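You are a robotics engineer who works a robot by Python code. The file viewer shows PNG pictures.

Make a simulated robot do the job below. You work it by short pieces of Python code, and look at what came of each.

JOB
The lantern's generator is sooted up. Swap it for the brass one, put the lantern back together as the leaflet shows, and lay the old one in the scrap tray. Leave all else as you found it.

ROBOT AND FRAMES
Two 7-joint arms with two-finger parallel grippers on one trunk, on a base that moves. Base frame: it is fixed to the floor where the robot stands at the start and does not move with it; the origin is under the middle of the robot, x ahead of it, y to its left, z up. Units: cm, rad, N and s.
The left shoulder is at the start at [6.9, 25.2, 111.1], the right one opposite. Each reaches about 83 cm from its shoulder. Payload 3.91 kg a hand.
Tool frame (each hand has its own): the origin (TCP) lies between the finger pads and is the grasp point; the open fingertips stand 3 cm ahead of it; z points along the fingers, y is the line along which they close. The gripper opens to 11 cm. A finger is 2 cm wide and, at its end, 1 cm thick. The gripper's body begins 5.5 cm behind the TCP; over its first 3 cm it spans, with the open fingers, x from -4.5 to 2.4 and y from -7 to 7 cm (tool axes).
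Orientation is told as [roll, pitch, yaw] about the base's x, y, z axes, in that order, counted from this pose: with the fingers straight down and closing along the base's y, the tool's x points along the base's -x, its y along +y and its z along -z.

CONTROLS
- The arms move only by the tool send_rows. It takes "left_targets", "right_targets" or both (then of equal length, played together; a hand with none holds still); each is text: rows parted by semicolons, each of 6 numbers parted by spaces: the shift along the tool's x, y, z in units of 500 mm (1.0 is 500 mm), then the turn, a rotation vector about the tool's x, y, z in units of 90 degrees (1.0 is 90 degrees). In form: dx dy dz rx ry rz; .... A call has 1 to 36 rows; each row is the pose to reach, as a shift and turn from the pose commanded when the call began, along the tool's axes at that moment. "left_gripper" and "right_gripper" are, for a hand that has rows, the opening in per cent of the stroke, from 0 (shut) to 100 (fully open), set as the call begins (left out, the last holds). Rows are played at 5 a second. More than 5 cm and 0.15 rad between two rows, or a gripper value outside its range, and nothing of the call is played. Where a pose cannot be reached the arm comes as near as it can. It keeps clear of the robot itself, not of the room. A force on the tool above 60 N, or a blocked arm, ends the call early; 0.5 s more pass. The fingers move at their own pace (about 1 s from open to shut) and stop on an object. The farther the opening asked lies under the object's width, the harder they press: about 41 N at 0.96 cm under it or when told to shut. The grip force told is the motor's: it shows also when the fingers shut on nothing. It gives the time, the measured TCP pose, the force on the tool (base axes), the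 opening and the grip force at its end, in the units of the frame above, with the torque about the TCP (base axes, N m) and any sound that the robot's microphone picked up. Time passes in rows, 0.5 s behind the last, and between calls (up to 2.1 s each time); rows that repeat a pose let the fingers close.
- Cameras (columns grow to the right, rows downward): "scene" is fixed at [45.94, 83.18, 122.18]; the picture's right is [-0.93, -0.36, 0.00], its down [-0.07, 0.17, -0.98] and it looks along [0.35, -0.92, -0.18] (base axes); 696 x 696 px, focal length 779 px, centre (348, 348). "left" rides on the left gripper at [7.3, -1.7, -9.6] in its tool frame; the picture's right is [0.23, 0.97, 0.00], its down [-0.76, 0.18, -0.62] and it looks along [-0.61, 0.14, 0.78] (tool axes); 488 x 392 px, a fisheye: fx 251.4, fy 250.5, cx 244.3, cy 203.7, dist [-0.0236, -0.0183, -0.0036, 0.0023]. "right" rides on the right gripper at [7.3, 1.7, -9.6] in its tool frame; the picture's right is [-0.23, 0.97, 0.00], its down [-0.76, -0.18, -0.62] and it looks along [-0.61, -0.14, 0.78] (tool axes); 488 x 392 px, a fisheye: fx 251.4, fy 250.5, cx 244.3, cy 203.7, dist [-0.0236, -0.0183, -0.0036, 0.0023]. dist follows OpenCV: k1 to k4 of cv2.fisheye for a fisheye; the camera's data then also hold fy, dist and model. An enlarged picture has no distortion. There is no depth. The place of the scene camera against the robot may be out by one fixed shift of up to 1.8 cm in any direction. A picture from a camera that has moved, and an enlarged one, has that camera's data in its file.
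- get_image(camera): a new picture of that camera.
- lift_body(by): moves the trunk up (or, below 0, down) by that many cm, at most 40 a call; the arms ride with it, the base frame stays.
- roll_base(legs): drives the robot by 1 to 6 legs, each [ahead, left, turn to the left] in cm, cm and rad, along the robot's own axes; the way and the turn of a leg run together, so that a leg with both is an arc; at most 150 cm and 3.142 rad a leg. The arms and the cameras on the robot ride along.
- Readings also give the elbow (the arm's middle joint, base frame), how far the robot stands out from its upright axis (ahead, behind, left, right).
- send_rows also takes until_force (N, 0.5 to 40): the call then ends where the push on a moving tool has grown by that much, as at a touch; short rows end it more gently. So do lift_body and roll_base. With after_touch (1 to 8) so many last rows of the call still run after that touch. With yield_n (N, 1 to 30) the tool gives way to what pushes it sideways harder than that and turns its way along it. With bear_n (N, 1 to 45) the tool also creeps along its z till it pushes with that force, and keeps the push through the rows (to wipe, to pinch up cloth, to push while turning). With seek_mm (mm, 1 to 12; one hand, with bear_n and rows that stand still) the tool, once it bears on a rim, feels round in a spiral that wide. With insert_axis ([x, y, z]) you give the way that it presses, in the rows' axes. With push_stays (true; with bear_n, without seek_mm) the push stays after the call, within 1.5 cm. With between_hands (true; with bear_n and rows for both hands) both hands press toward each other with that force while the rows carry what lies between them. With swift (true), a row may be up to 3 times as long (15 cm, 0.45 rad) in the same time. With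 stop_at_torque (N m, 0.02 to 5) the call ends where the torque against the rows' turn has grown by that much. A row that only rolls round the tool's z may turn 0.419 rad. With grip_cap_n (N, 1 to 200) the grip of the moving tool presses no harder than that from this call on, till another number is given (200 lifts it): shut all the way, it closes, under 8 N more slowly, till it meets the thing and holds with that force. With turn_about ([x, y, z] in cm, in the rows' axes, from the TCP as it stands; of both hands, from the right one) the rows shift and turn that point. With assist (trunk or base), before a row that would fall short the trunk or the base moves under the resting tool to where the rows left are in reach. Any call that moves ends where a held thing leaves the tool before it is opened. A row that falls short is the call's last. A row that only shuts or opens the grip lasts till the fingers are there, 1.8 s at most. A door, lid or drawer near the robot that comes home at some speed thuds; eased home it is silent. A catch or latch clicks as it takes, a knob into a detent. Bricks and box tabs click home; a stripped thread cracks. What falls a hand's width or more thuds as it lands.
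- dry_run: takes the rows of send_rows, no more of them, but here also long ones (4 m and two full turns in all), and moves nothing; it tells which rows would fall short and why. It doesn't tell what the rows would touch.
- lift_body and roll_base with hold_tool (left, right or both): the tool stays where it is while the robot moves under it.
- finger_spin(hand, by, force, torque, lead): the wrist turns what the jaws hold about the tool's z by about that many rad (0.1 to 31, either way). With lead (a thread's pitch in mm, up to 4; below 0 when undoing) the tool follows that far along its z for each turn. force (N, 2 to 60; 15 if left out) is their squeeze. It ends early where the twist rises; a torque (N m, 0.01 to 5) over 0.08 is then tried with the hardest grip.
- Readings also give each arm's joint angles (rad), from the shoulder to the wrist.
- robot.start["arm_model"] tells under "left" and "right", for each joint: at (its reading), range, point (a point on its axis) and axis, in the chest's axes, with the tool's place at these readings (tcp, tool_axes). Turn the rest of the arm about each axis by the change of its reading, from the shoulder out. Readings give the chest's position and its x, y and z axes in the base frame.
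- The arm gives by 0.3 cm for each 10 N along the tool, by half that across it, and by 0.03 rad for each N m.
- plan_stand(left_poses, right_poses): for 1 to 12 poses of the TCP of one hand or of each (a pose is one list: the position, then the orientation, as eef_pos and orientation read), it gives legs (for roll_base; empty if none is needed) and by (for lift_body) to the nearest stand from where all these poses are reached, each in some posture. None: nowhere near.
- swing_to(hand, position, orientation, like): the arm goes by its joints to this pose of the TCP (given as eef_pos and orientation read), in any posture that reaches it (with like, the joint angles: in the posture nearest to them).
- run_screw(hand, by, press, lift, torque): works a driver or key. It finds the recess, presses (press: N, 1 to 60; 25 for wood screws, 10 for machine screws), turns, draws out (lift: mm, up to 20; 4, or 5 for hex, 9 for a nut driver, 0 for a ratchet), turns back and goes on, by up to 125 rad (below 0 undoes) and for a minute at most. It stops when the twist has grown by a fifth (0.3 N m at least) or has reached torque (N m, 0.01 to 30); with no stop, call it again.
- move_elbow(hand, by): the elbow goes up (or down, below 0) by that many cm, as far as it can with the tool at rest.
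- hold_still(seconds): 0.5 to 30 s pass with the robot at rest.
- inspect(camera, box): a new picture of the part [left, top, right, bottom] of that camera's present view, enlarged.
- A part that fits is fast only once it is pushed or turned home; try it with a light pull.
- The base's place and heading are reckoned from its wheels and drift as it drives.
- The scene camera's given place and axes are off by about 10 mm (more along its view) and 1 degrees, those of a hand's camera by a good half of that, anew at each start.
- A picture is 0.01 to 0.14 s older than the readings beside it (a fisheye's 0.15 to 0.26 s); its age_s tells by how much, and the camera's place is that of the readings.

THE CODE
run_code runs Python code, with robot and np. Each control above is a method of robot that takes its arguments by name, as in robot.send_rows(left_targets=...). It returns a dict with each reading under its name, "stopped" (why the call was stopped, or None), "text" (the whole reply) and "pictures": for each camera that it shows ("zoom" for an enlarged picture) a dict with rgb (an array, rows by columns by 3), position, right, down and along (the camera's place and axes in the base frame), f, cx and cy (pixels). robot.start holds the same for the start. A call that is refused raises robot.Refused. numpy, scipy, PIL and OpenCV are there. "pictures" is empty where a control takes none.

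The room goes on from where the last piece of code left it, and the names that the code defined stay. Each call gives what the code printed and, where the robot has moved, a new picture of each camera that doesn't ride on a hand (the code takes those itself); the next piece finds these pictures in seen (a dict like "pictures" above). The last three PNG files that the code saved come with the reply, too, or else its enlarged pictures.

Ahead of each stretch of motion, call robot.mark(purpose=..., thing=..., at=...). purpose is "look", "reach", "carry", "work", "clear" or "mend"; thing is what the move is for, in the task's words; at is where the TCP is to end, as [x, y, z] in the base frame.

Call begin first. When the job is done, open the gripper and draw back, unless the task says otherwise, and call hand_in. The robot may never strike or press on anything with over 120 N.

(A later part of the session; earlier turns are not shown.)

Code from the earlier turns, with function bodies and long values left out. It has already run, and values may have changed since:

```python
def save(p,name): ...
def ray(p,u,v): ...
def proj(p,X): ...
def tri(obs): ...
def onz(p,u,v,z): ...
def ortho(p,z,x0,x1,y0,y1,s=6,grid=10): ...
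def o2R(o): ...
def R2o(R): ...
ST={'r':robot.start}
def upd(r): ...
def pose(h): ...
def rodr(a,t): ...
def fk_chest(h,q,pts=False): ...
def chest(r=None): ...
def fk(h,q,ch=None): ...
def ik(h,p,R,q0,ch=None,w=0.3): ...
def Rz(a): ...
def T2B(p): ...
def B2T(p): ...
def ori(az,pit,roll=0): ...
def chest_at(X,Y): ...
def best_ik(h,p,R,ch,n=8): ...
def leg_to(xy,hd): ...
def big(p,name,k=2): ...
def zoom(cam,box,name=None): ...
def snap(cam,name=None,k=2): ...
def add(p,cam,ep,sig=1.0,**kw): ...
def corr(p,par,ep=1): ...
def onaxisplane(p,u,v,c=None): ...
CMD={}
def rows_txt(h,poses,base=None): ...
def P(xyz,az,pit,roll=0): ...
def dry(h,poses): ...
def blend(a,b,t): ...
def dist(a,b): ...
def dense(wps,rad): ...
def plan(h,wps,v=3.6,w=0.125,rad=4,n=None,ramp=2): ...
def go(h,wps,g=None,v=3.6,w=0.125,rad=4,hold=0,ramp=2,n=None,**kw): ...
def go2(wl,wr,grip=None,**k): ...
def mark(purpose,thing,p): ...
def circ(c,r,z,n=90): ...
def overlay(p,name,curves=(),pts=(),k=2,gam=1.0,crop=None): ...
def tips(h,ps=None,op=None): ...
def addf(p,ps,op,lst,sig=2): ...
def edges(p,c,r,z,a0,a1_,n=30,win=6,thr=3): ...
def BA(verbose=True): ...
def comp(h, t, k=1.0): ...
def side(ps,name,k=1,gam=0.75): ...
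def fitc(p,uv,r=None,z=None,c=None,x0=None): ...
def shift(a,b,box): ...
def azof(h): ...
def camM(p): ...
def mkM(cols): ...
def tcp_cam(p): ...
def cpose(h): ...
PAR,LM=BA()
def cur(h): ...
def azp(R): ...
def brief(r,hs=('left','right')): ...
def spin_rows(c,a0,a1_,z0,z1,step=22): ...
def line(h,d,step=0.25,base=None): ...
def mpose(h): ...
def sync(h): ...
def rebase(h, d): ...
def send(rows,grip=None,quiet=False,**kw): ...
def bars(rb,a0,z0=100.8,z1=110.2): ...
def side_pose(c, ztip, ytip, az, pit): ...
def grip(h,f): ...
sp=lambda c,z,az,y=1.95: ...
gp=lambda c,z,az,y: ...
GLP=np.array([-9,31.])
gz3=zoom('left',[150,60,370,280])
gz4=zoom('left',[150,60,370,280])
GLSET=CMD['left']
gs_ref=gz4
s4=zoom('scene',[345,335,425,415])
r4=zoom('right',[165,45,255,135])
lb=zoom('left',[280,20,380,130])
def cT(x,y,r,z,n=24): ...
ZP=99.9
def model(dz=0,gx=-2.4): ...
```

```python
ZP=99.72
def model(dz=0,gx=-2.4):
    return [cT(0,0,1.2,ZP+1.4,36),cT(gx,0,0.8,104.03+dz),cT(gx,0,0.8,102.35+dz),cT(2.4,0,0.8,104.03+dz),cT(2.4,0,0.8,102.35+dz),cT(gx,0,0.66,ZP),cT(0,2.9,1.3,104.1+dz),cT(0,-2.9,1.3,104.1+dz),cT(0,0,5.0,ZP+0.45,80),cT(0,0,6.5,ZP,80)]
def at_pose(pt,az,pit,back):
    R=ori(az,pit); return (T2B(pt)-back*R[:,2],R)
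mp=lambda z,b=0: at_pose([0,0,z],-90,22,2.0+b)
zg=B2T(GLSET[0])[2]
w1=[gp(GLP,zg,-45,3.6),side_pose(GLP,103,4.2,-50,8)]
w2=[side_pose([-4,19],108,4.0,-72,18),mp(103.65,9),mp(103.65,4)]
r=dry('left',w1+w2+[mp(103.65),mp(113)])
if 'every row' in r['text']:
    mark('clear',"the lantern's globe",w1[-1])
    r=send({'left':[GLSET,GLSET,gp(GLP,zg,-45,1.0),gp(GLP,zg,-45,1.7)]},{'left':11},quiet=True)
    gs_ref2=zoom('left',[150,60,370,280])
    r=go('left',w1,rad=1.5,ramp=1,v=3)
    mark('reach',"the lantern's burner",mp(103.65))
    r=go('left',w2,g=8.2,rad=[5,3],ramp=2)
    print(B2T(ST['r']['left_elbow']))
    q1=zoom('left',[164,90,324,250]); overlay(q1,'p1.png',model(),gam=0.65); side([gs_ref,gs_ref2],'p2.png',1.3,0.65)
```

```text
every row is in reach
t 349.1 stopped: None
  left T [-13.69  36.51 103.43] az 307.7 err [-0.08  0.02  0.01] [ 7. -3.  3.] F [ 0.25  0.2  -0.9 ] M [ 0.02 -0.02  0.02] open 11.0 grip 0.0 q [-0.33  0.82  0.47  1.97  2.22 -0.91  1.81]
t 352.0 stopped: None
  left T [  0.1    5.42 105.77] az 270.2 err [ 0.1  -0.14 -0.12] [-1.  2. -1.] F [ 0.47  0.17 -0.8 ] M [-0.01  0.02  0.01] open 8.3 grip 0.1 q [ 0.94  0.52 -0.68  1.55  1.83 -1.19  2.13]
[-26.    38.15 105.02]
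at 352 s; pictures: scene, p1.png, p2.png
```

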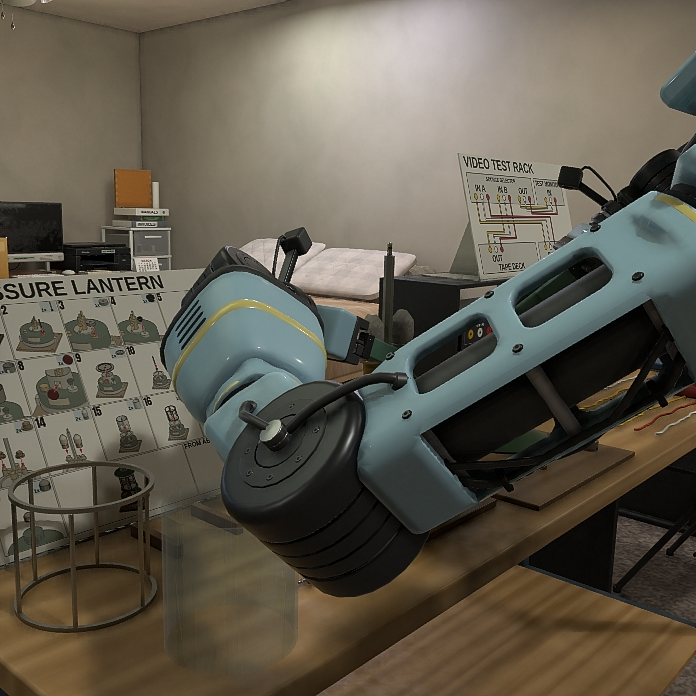

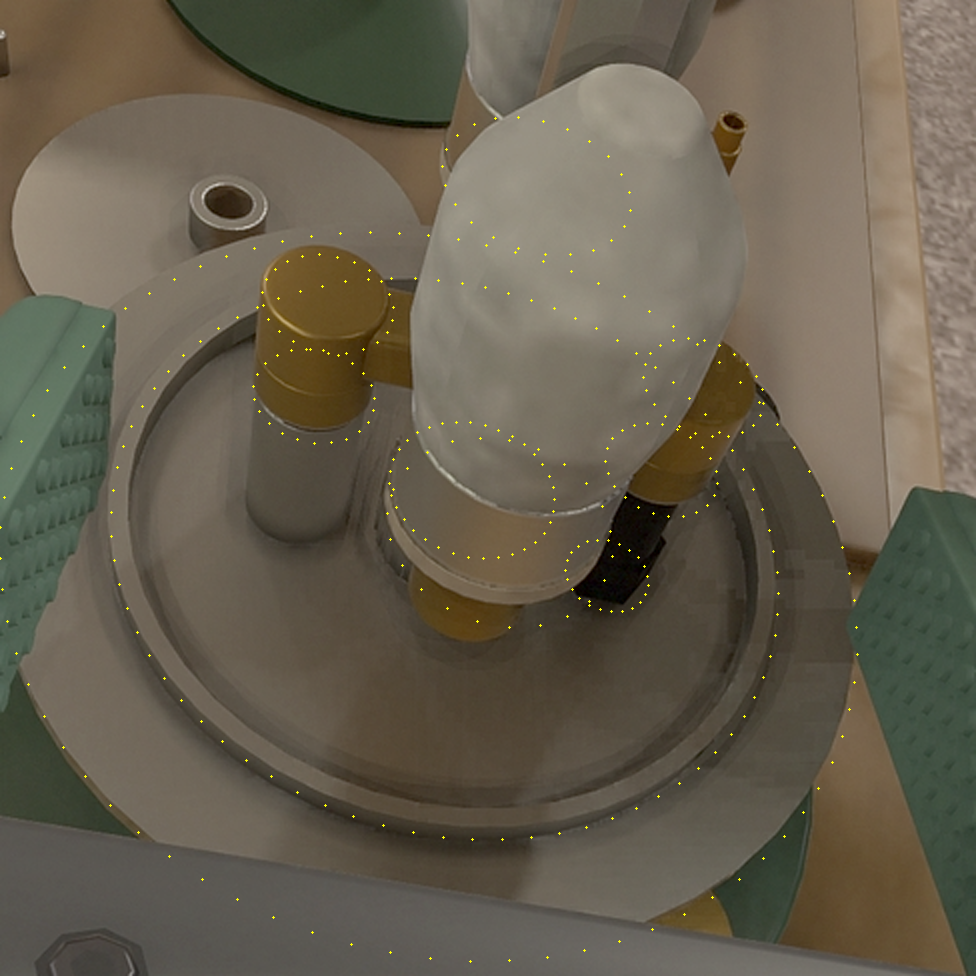

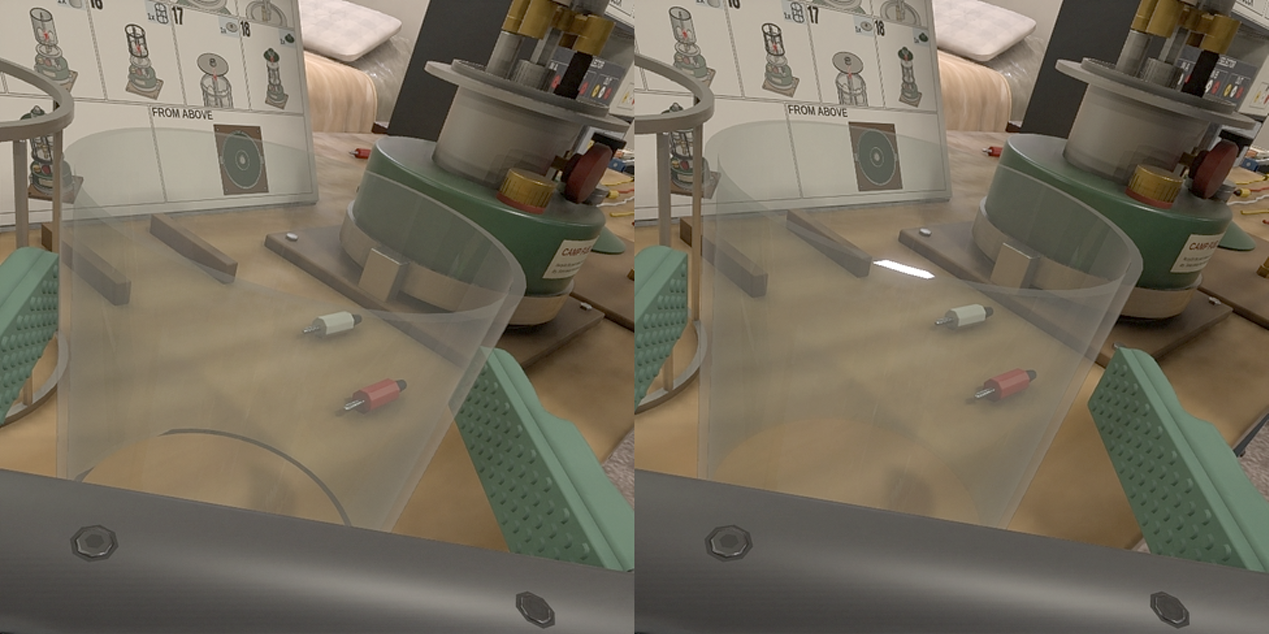

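```python
r=send({'left':plan('left',[mp(103.85)],v=1.0)},until_force=4)
if r['stopped'] is None:
    r=grip('left',14)
    MANG=CMD['left']; mg0=zoom('left',[164,90,324,250]); mg0r=zoom('right',[150,20,270,140])
    mark('carry',"the lantern's burner, with its mantles",mp(112.85))
    r=send({'left':line('left',[0,0,1.5],0.25)},until_force=12)
    mg1=zoom('left',[164,90,324,250]); mg1r=zoom('right',[150,20,270,140])
    side([mg0,mg1],'p1.png',1.6,0.65); side([mg0r,mg1r],'p2.png',1.6,0.65)
```

```text
t 354.4 stopped: None
  left T [ -0.02   1.92 104.47] az 270.0 err [-0.02  0.07 -0.13] [ 7. -1.  4.] F [ 0.66 -0.93 -0.5 ] M [-0.02 -0.01  0.02] open 8.18 grip 0.0 q [ 0.95  0.45 -0.72  1.54  1.76 -1.13  2.15]
t 356.2 stopped: None
  left T [ -0.01   1.91 104.48] az 270.0 err [-0.01  0.05 -0.12] [ 7. -1.  3.] F [-0.09  0.18 -0.06] M [ 0.01 -0.02 -0.03] open 6.37 grip 12.1 q [ 0.95  0.45 -0.72  1.54  1.76 -1.13  2.15]
t 357.9 stopped: None
  left T [  0.05   1.82 106.  ] az 269.9 err [ 0.05 -0.04 -0.1 ] [ 8. -2.  3.] F [-0.35  0.08 -1.4 ] M [ 0.01 -0.02  0.01] open 6.37 grip 11.6 q [ 0.97  0.46 -0.72  1.56  1.76 -1.14  2.18]
at 358 s; pictures: scene, p1.png, p2.png
```

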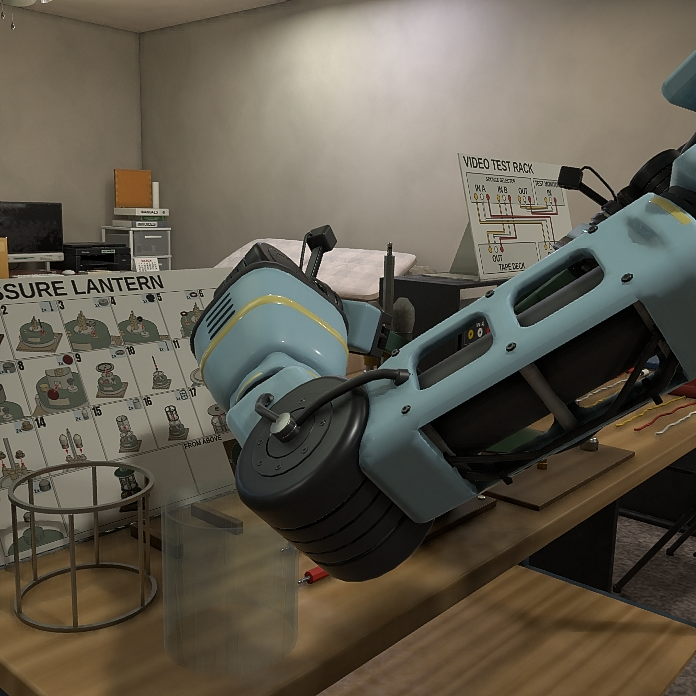

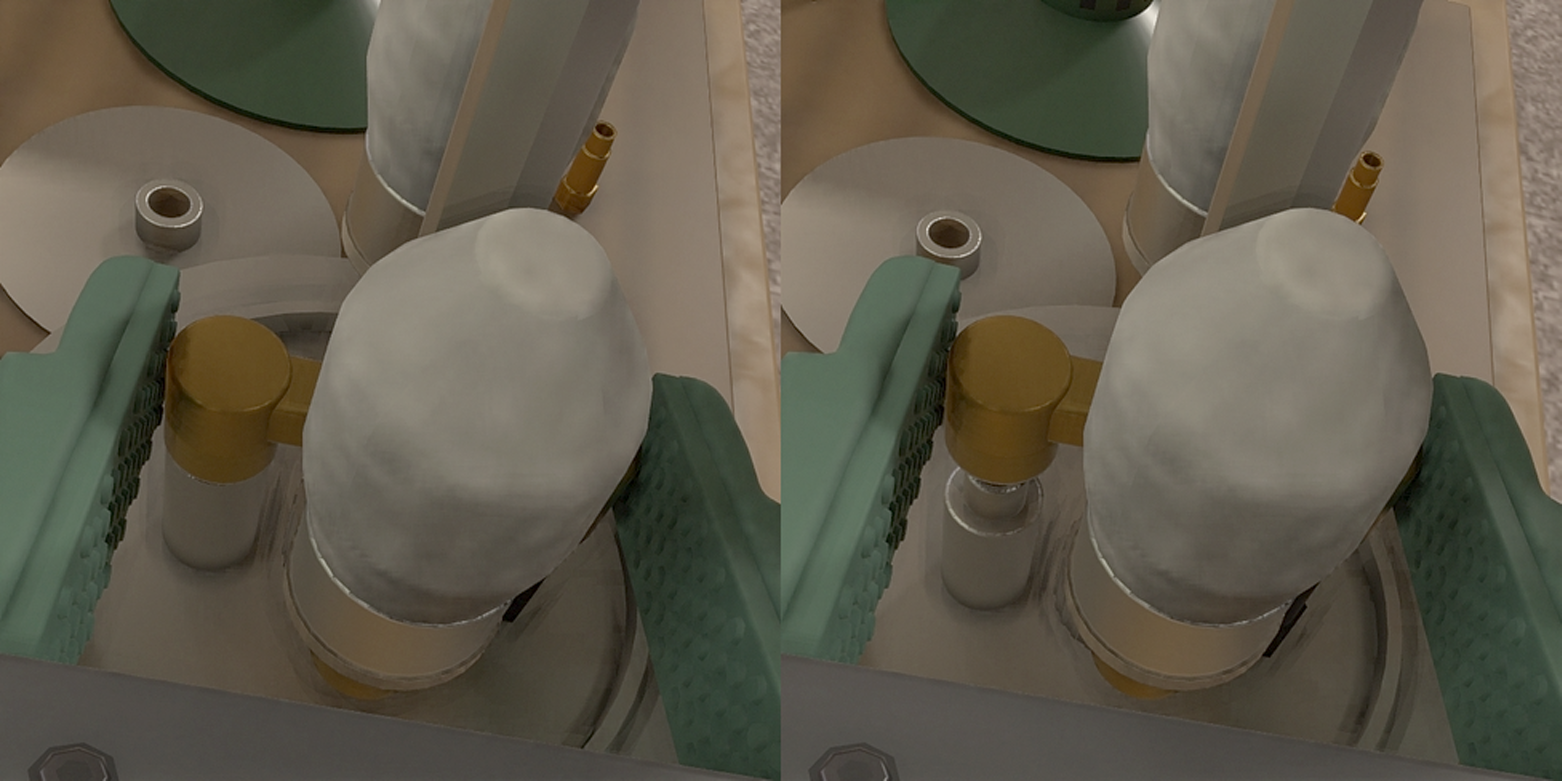

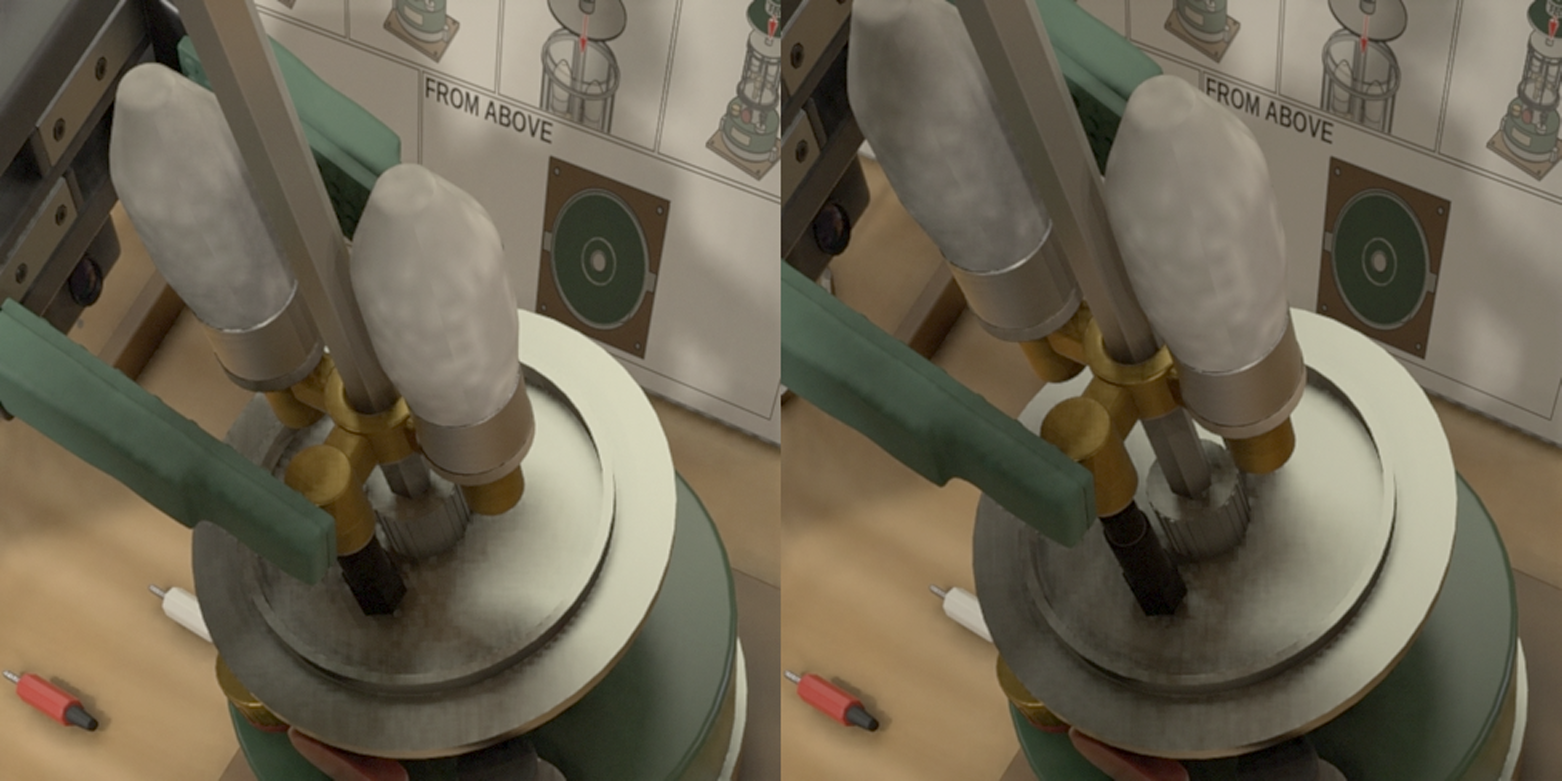

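```python
MAN15=CMD['left']
mark('carry',"the lantern's burner, with its mantles",mp(114.35))
r=send({'left':line('left',[0,0,9.0],0.5)},until_force=6)
mg2=zoom('left',[164,90,324,250]); R6=snap('right','R6.png')
g0=zoom('right',[180,60,240,120]); side([g0],'g0.png',2,0.55); side([mg2],'p1.png',1.6,0.65)
print(B2T(ST['r']['left_elbow']),ST['r']['right_joint angles'])
```

```text
t 361.9 stopped: None
  left T [  0.06   1.72 114.96] az 269.9 err [ 0.06 -0.13 -0.14] [ 7. -2.  2.] F [-0.88 -0.22 -1.1 ] M [ 0.06 -0.02 -0.01] open 6.37 grip 11.4 q [ 1.11  0.46 -0.69  1.62  1.78 -1.2   2.37]
[-22.09  36.06 108.88] [1.684, 0.976, -1.552, 2.506, -2.339, 1.082, 1.011]
at 362 s; pictures: scene, R6.png, g0.png, p1.png
```

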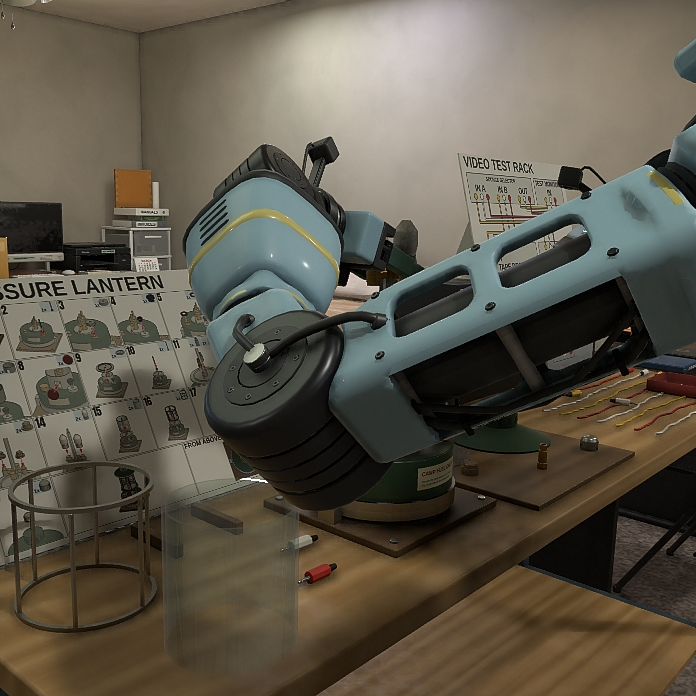

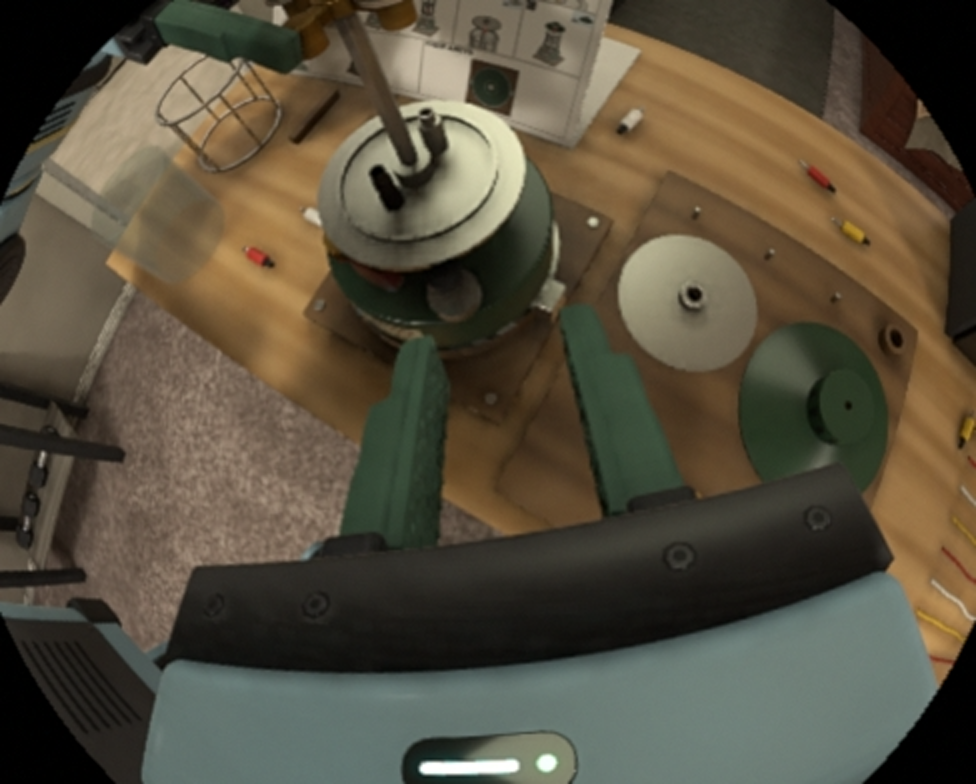

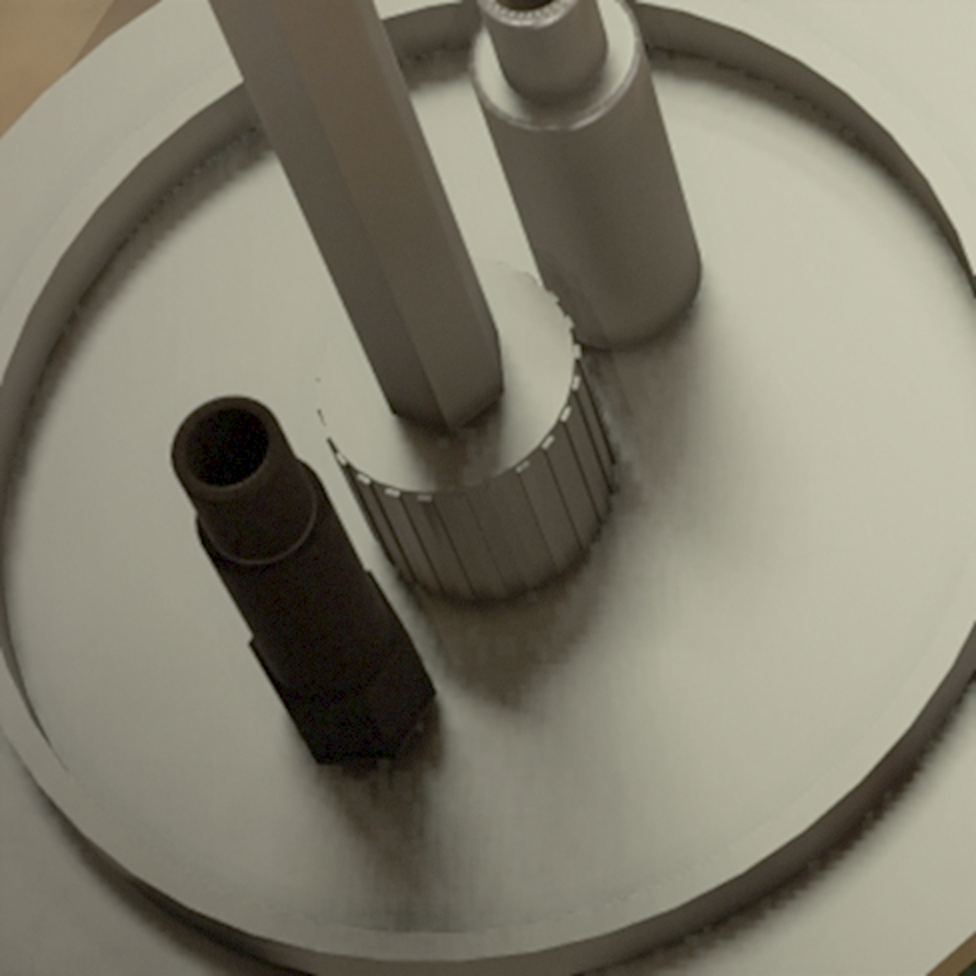

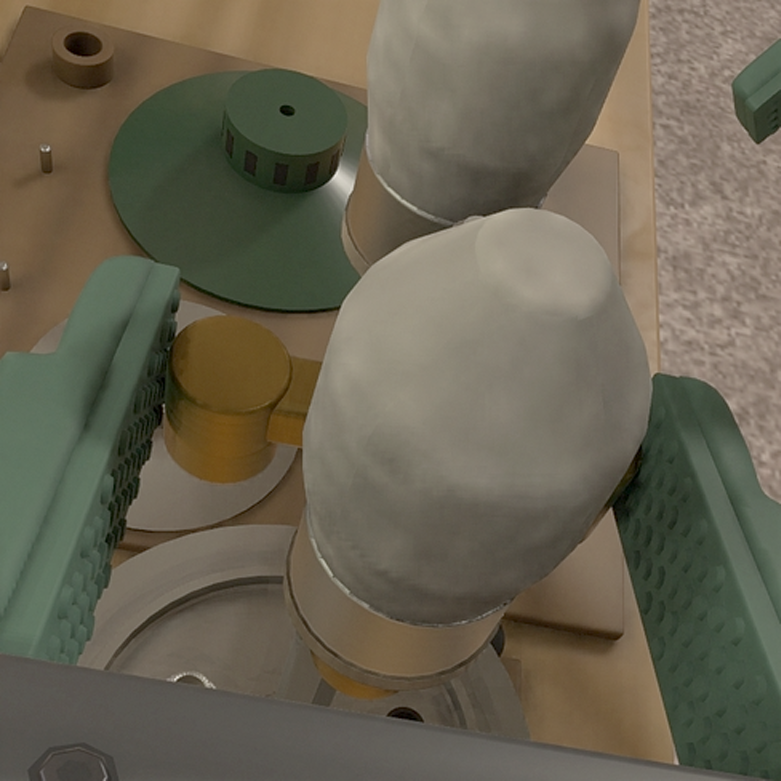

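```python
GH=2.4; GP=33; ZB=86.72
gq=lambda x,y,zb,az,b=0: at_pose([x,y,zb+GH],az,GP,2.1+b)
GX=-2.4; NEW=[-8.25,-24.8]; OLD=[-10.5,-16.5]
def trace(h,ws,n=6):
    q=np.array(ST['r'][h+'_joint angles']); a=cur(h)
    for b in ws:
        for t in np.linspace(0,1,n+1)[1:]:
            c=blend(a,b,t); q,e,m=ik(h,c[0],c[1],q,w=0.1)
        print(q,round(e,2),round(m,2),B2T(fk(h,q)[2][3])); a=b
for azb in (60,75,90):
    ws=[gq(-6,-2.5,ZP+3.5,20),gq(GX,0,ZP,15,3),gq(GX,0,ZP,15),gq(GX,0,ZP+2.5,15),gq(-7,-4,ZP+3,25),gq(-10.5,-14,ZP-1,azb-15),gq(*OLD,ZB,azb),gq(*OLD,ZB+5,azb,3),gq(*NEW,ZB+5,azb,3),gq(*NEW,ZB,azb),gq(*NEW,ZB+6,azb),gq(-10,-12,ZP+2,azb-20),gq(-6,-2.5,ZP+3,20),gq(GX,0,ZP+2.5,15),gq(GX,0,ZP,15)]
    print(azb); r=dry('right',ws)
    if azb==75: trace('right',ws)
```

```text
60
right hand would fall short: row 6 (row 6: joint 5 at its end (1 is at the shoulder); short by 9.3 cm and 0.279 rad; another posture of the arm reaches the last pose; with assist the robot looks for a place from which the rows are in reach)
75
right hand would fall short: row 9, 10, 11, 12 (row 9: joint 3, 5 at its end (1 is at the shoulder); short by 7.9 cm and 0.0 rad; another posture of the arm reaches the last pose; with assist the robot looks for a place from which the rows are in reach)
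[ 1.76  0.41 -1.86  2.27 -2.76  1.42  1.74] 0.0 0.1 [-16.31 -37.82 124.59]
[ 1.81  0.27 -1.96  2.16 -2.73  1.45  1.9 ] 0.0 0.13 [-15.18 -33.33 126.07]
[ 1.75  0.27 -1.95  2.06 -2.77  1.38  1.85] 0.0 0.1 [-15.15 -33.22 124.26]
[ 1.81  0.27 -1.92  2.08 -2.7   1.39  1.84] 0.0 0.16 [-15.2  -33.46 126.11]
[ 1.58  0.54 -1.73  2.33 -2.83  1.37  1.53] 0.0 0.03 [-18.37 -41.82 119.8 ]
[ 0.55  0.94 -0.64  2.31 -2.06  0.84 -0.07] 0.0 0.2 [-37.95 -53.13 106.32]
[ 0.7   1.01 -1.06  1.93 -1.4   0.56 -0.97] 0.0 0.59 [-36.65 -54.16 108.64]
[ 0.75  1.16 -0.98  2.07 -1.34  0.62 -0.88] 0.0 0.44 [-37.95 -56.74 112.74]
[ 0.63  1.24 -0.81  1.89 -1.02  0.78 -1.24] 0.0 0.62 [-40.22 -58.03 114.34]
[ 0.59  1.08 -0.86  1.77 -1.11  0.74 -1.3 ] 0.0 0.74 [-38.9  -55.65 109.79]
[ 0.7   1.18 -0.88  1.89 -1.1   0.75 -1.16] 0.0 0.62 [-38.81 -57.21 113.2 ]
[ 0.63  0.86 -0.66  2.38 -2.23  0.98  0.16] 0.0 0.13 [-35.49 -51.2  105.27]
[ 1.74  0.41 -1.87  2.26 -2.78  1.42  1.74] 0.0 0.09 [-16.31 -37.8  124.17]
[ 1.81  0.27 -1.92  2.08 -2.7   1.39  1.84] 0.0 0.16 [-15.2  -33.46 126.11]
[ 1.75  0.27 -1.95  2.06 -2.77  1.38  1.85] 0.0 0.1 [-15.15 -33.22 124.25]
90
right hand would fall short: row 8, 9, 10, 11, 12 (row 8: joint 3, 5 at its end (1 is at the shoulder); short by 4.4 cm and 0.0 rad; another posture of the arm reaches the last pose; with assist the robot looks for a place from which the rows are in reach)
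at 362 s; pictures: scene
```

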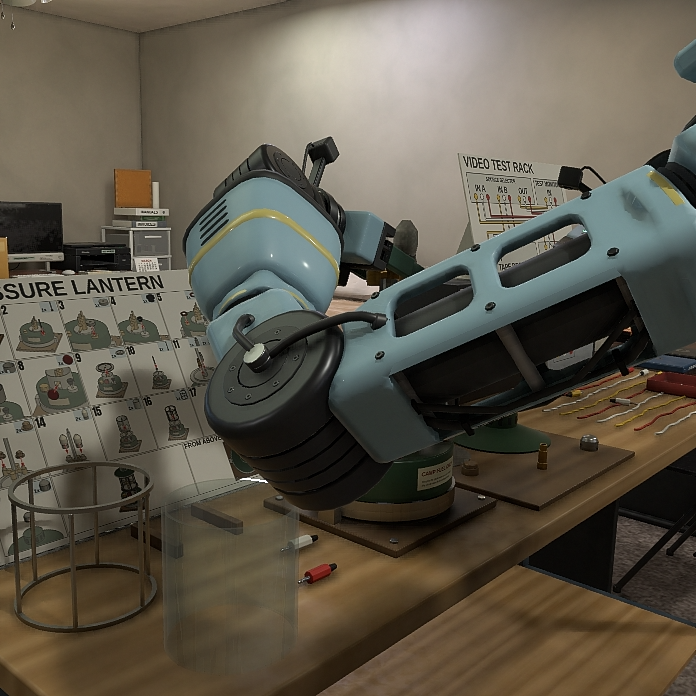

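```python
def dryq(h,poses):
    t=robot.dry_run(**{h+'_targets':rows_txt(h,poses)})['text']; return t[:110]
head=[gq(-6,-2.5,ZP+3.5,20),gq(GX,0,ZP,15,3),gq(GX,0,ZP,15),gq(GX,0,ZP+2.5,15)]
def gq2(x,y,zb,az,pit): return at_pose([x,y,zb+GH],az,pit,2.1)
for azb in (55,65,75,85):
  for nm,mid in [('A',[gq(-7,-3,ZP+3,45),gq(-10,-9,ZP+1,85)]),('B',[gq2(-7,-4,ZP+2,30,40),gq2(-10.5,-14,ZP-3,70,55)]),('C',[gq(-7,-4,ZP+2,35),gq(-10.5,-12,ZP-4,azb+10)])]:
    ws=head+mid+[gq(*OLD,ZB+3,azb),gq(*OLD,ZB,azb),gq(*OLD,ZB+1,azb,3),gq(*NEW,ZB+1,azb,4),gq(*NEW,ZB,azb),gq(*NEW,ZB+5,azb)]+mid[::-1]+[gq(GX,0,ZP+2.5,15),gq(GX,0,ZP,15)]
    print(azb,nm,dryq('right',ws))
```

```text
55 A every row is in reach
55 B every row is in reach
55 C every row is in reach
65 A every row is in reach
65 B right hand would fall short: row 13, 14 (row 13: joint 3, 5 at its end (1 is at the shoulder); short by 11.2 c
65 C every row is in reach
75 A right hand would fall short: row 10, 12, 13 (row 10: joint 3, 5 at its end (1 is at the shoulder); short by 4.
75 B every row is in reach
75 C right hand would fall short: row 10, 12, 13 (row 10: joint 3, 5 at its end (1 is at the shoulder); short by 4.
85 A right hand would fall short: row 10, 11, 12, 13 (row 10: joint 3, 5 at its end (1 is at the shoulder); short b
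85 B every row is in reach
85 C right hand would fall short: row 10, 11, 12, 13 (row 10: joint 3, 5 at its end (1 is at the shoulder); short b
at 362 s; pictures: scene
```

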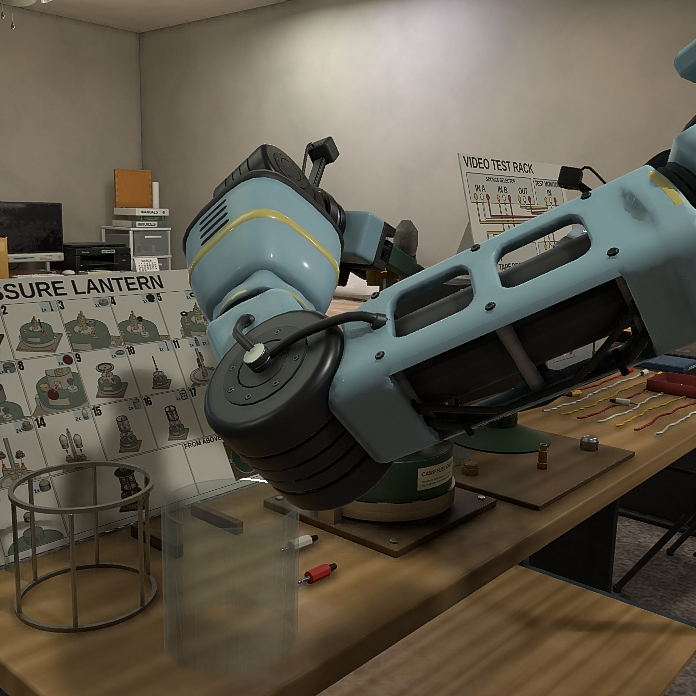

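```python
def safego(h,wps,g=None,v=3.6,w=0.125,rad=4,ramp=2,**kw):
    rows=plan(h,wps,v,w,rad,None,ramp); assert len(rows)<=36,len(rows)
    t=robot.dry_run(**{h+'_targets':rows_txt(h,rows)})['text']
    if 'every row' not in t:
        print('NOT RUN:',t); return None
    return send({h:rows},None if g is None else {h:g},**kw)
mark('reach',"the sooted generator",gq(GX,0,ZP,15))
r=safego('right',[gq(-7,-4.5,ZP+3.0,25),gq(GX,0,ZP,15,2.6)],g=2.8,rad=3,v=2.5,w=0.1)
if r:
    brief(r,('left',))
    ga=zoom('right',[190,90,310,210])
    def genmodel(x,y,zb): return [cT(x,y,0.69,zb),cT(x,y,0.69,zb+0.9),cT(x,y,0.565,zb+2.65),cT(x,y,0.45,zb+3.5)]
    overlay(ga,'p1.png',genmodel(GX,0,ZP)+[cT(0,0,1.2,ZP+1.4,36),cT(0,0,5.0,ZP+0.45,80)],gam=0.55); snap('left','p2.png'); snap('right','p3.png')
```

```text
t 364.2 stopped: None
  right T [ -6.16  -1.19 104.76] az 14.9 err [ 0.04 -0.17  0.08] [ 1. -1. -1.] F [ 0.54 -0.02 -1.1 ] M [ 0.04 -0.   -0.02] open 2.75 grip 0.1 q [ 1.49  0.35 -1.68  2.15 -2.86  1.55  1.59]
t 364.2 stopped: None
  left T [  0.07   1.73 114.92] az 270.0 err [ 0.07 -0.12 -0.18] [ 7. -1.  2.] F [ 0.07  0.67 -1.5 ] M [0.05 0.02 0.  ] open 6.37 grip 11.7 q [ 1.11  0.46 -0.69  1.62  1.78 -1.2   2.37]
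at 364 s; pictures: scene, p1.png, p2.png, p3.png
```

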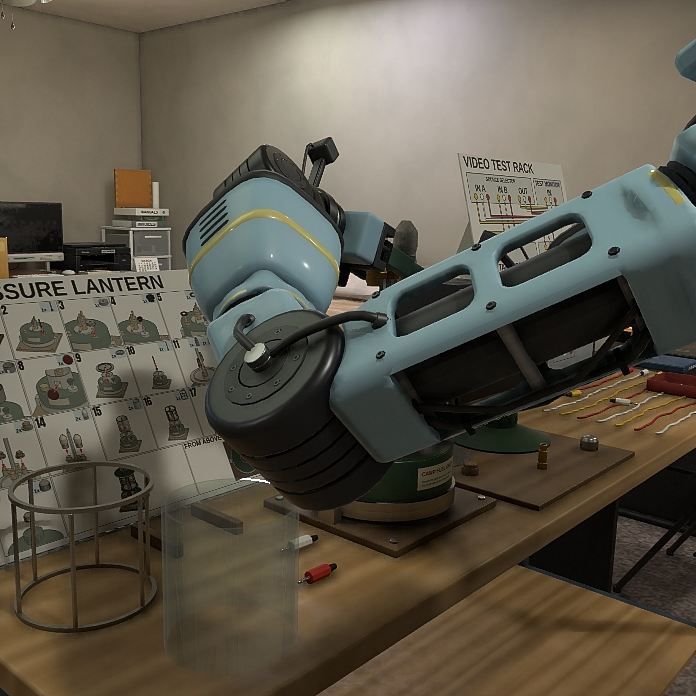

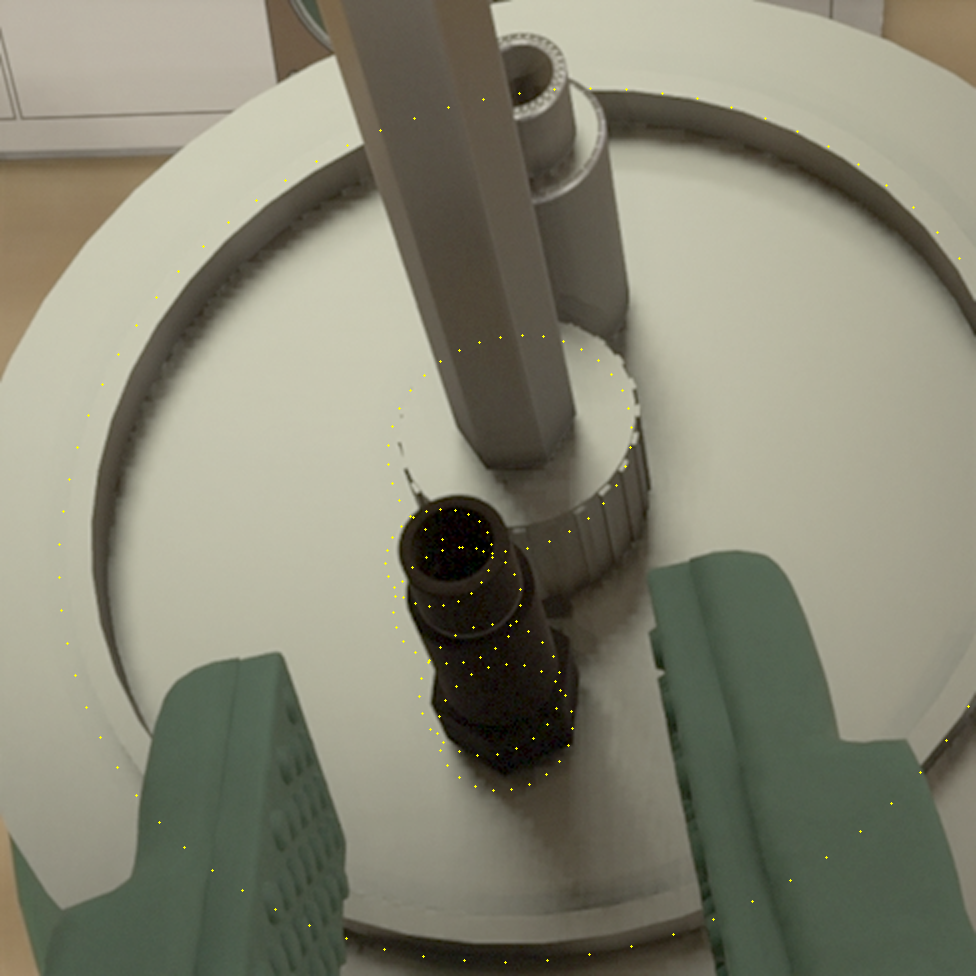

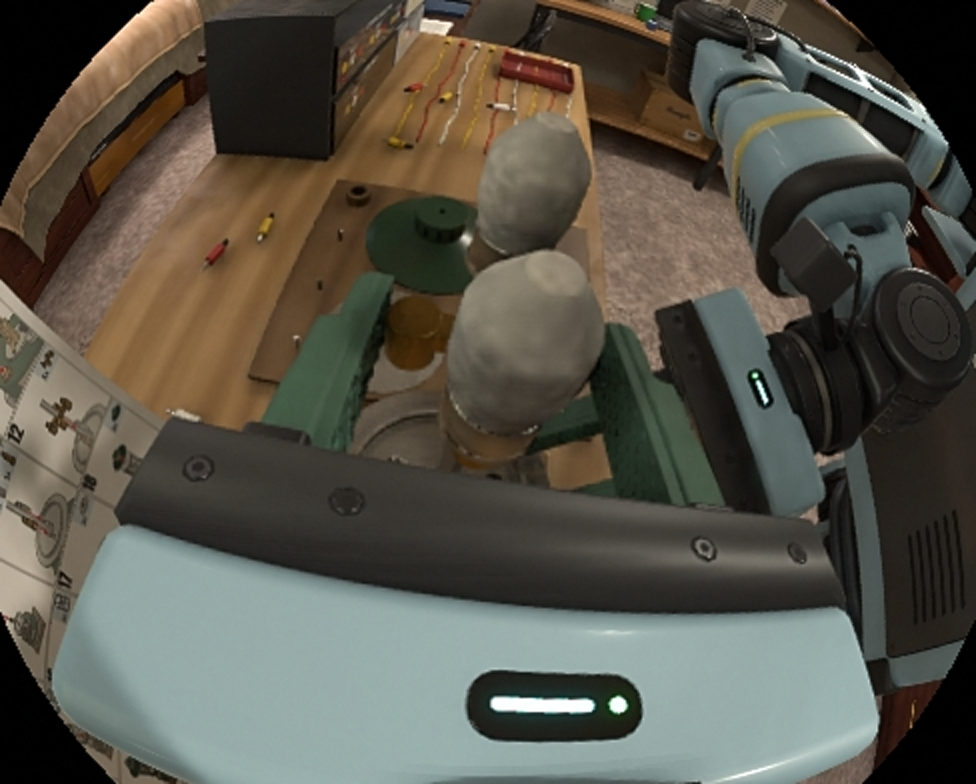

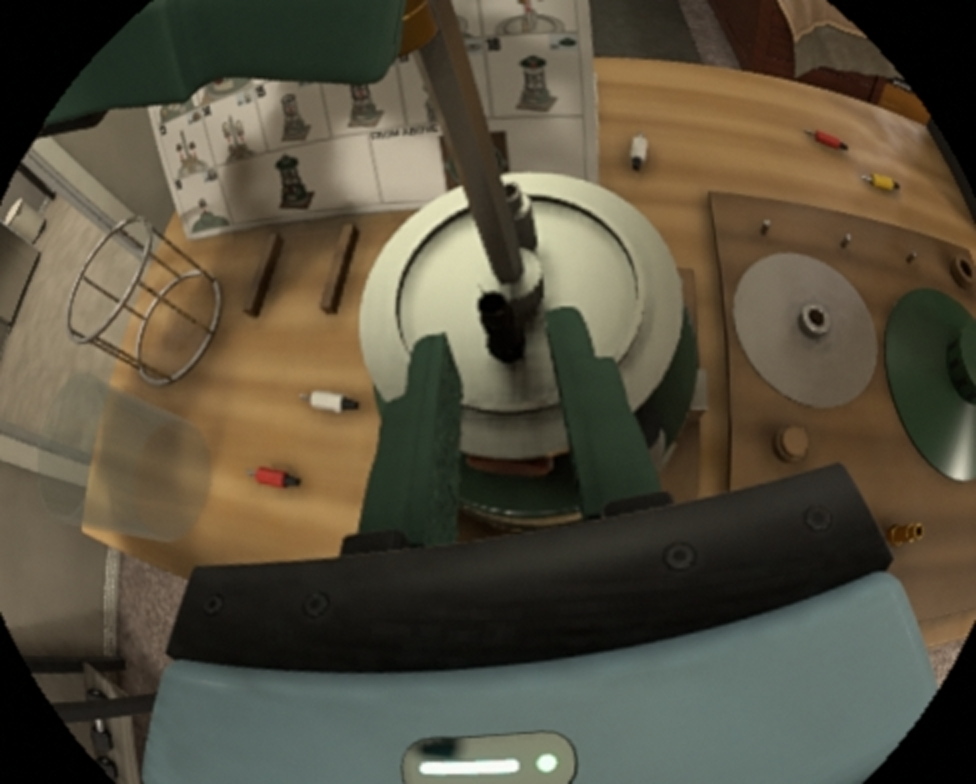

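```python
def servo(h,pic,t):
    # command that brings the camera-derived pose of this picture onto t
    p,R=tcp_cam(pic); c=cur(h); return (t[0]+(c[0]-p),t[1])
top=B2T(onz(corr(ga,PAR),454.5/2-0.25,545/2-0.25,ZP+3.5)); print('top',top, B2T(onz(corr(ga,PAR),505/2,706/2,ZP)))
tgn=servo('right',ga,gq(top[0],top[1],ZP,15)); print(B2T(tgn[0]),B2T(gq(GX,0,ZP,15)[0]))
r=safego('right',[tgn],v=0.6,until_force=3)
if r and r['stopped'] is None:
    gb=zoom('right',[200,120,300,220])
    r=grip('right',14)
    OLDG=CMD['right']; OLDGm=mpose('right'); og0=zoom('right',[200,120,300,220])
    side([gb,og0],'p1.png',1.6,0.5); snap('left','p2.png')
```

```text
top [ -2.29  -0.12 103.22] [-2.18  0.01 99.72]
[ -4.03  -0.41 103.18] [ -4.1   -0.46 103.26]
t 365.9 stopped: None
  right T [ -3.99  -0.58 103.21] az 15.2 err [ 0.04 -0.18  0.03] [-2. -1.  0.] F [-0.15 -0.16 -0.3 ] M [-0.    0.03 -0.01] open 2.75 grip 0.2 q [ 1.53  0.33 -1.73  2.06 -2.86  1.46  1.62]
t 367.5 stopped: None
  right T [ -3.97  -0.59 103.2 ] az 15.2 err [ 0.07 -0.18  0.02] [-1. -0.  1.] F [-0.05 -0.05  0.  ] M [ 0.02 -0.02  0.02] open 1.02 grip 20.6 q [ 1.53  0.33 -1.73  2.06 -2.86  1.46  1.62]
at 368 s; pictures: scene, p1.png, p2.png
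```

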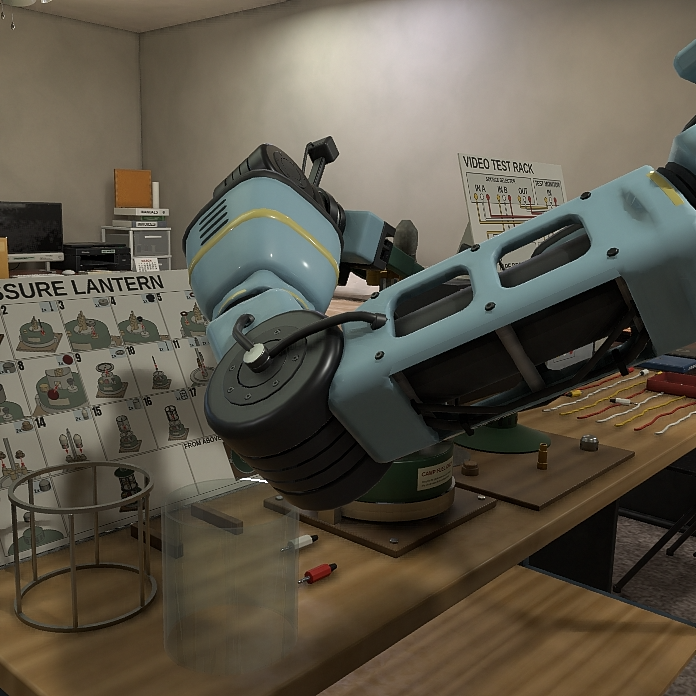

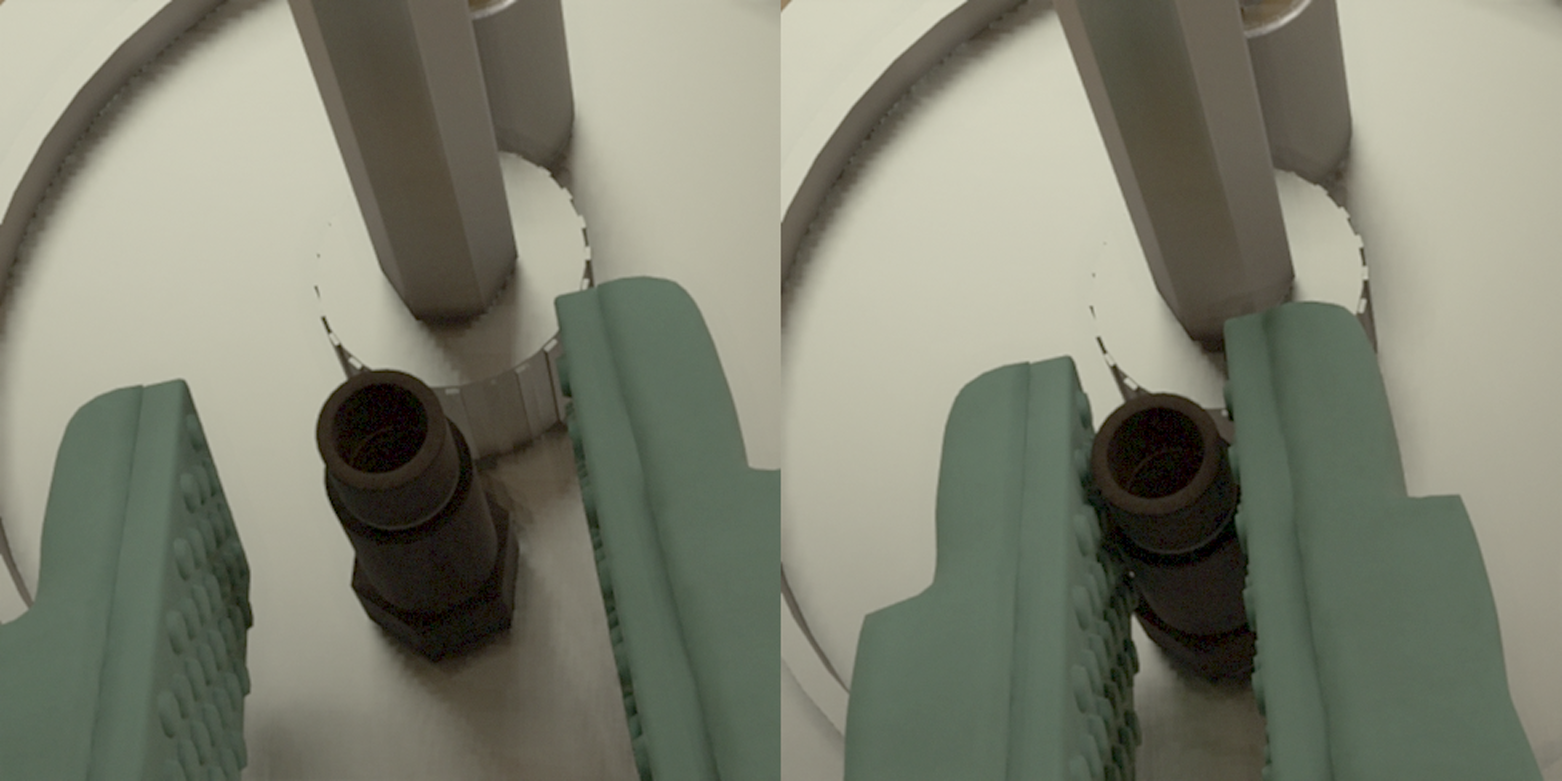

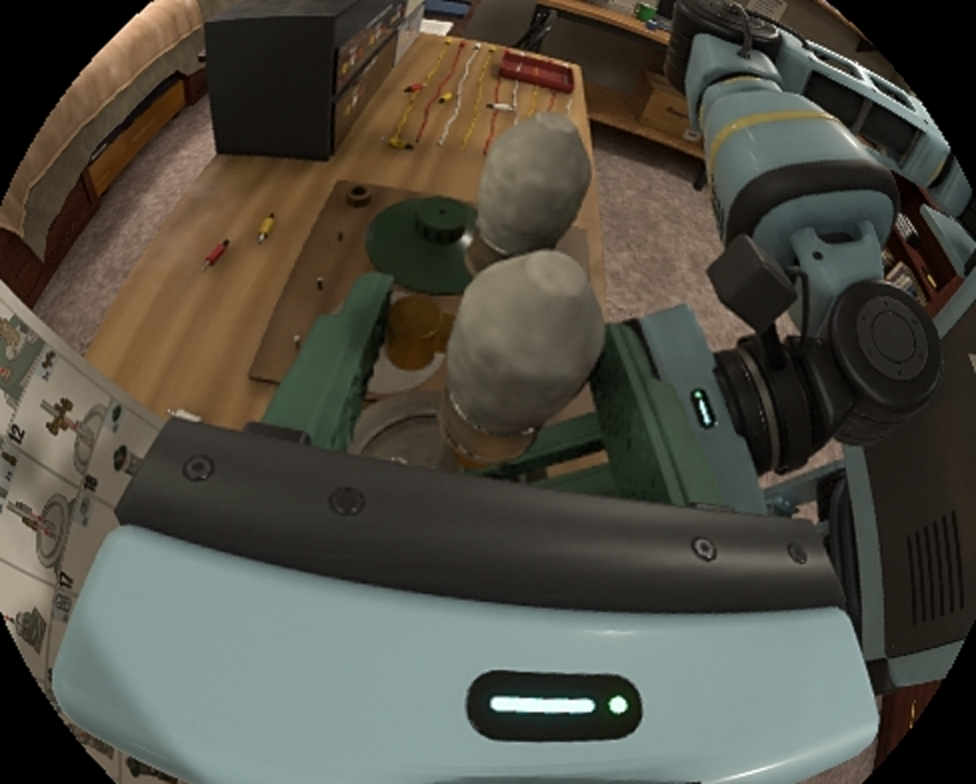

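```python
og0=zoom('right',[200,120,300,220]); OLDGm=mpose('right'); print(B2T(OLDGm[0]),B2T(OLDG[0]))
mark('carry',"the sooted generator",gq(*OLD,ZB,55))
rows=line('right',[0,0,2.4],0.3)
print(dryq('right',rows))
r=send({'right':rows},until_force=12)
```

```text
[ -3.96  -0.51 103.23] [ -4.03  -0.41 103.18]
every row is in reach
t 369.4 stopped: None
  right T [ -4.1   -0.43 105.67] az 15.1 err [-0.06 -0.03  0.09] [-1.  1.  0.] F [-0.75 -0.28  0.  ] M [-0.01 -0.   -0.01] open 1.02 grip 20.9 q [ 1.56  0.33 -1.69  2.08 -2.81  1.48  1.59]
at 369 s; pictures: scene, 359_zoom.png
```

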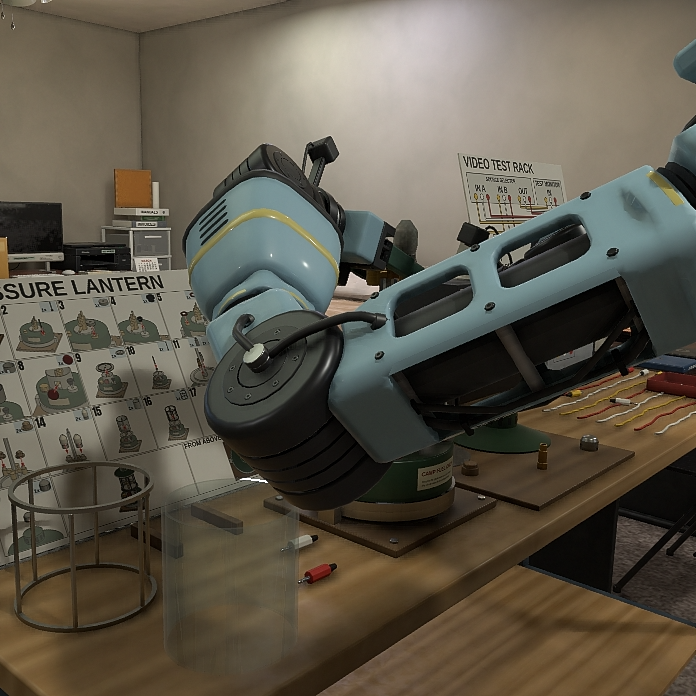

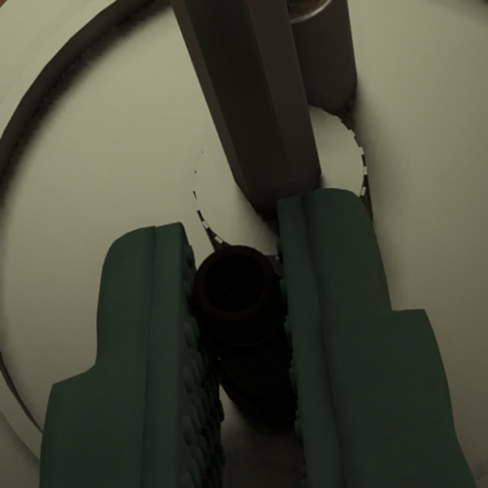

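```python
og1=zoom('right',[200,120,300,220]); side([og0,og1],'p1.png',1.6,0.5); snap('left','p2.png'); print(B2T(cpose('right')[0]))
```

```text
[ -4.1   -0.43 105.67]
at 369 s; pictures: p1.png, p2.png
```

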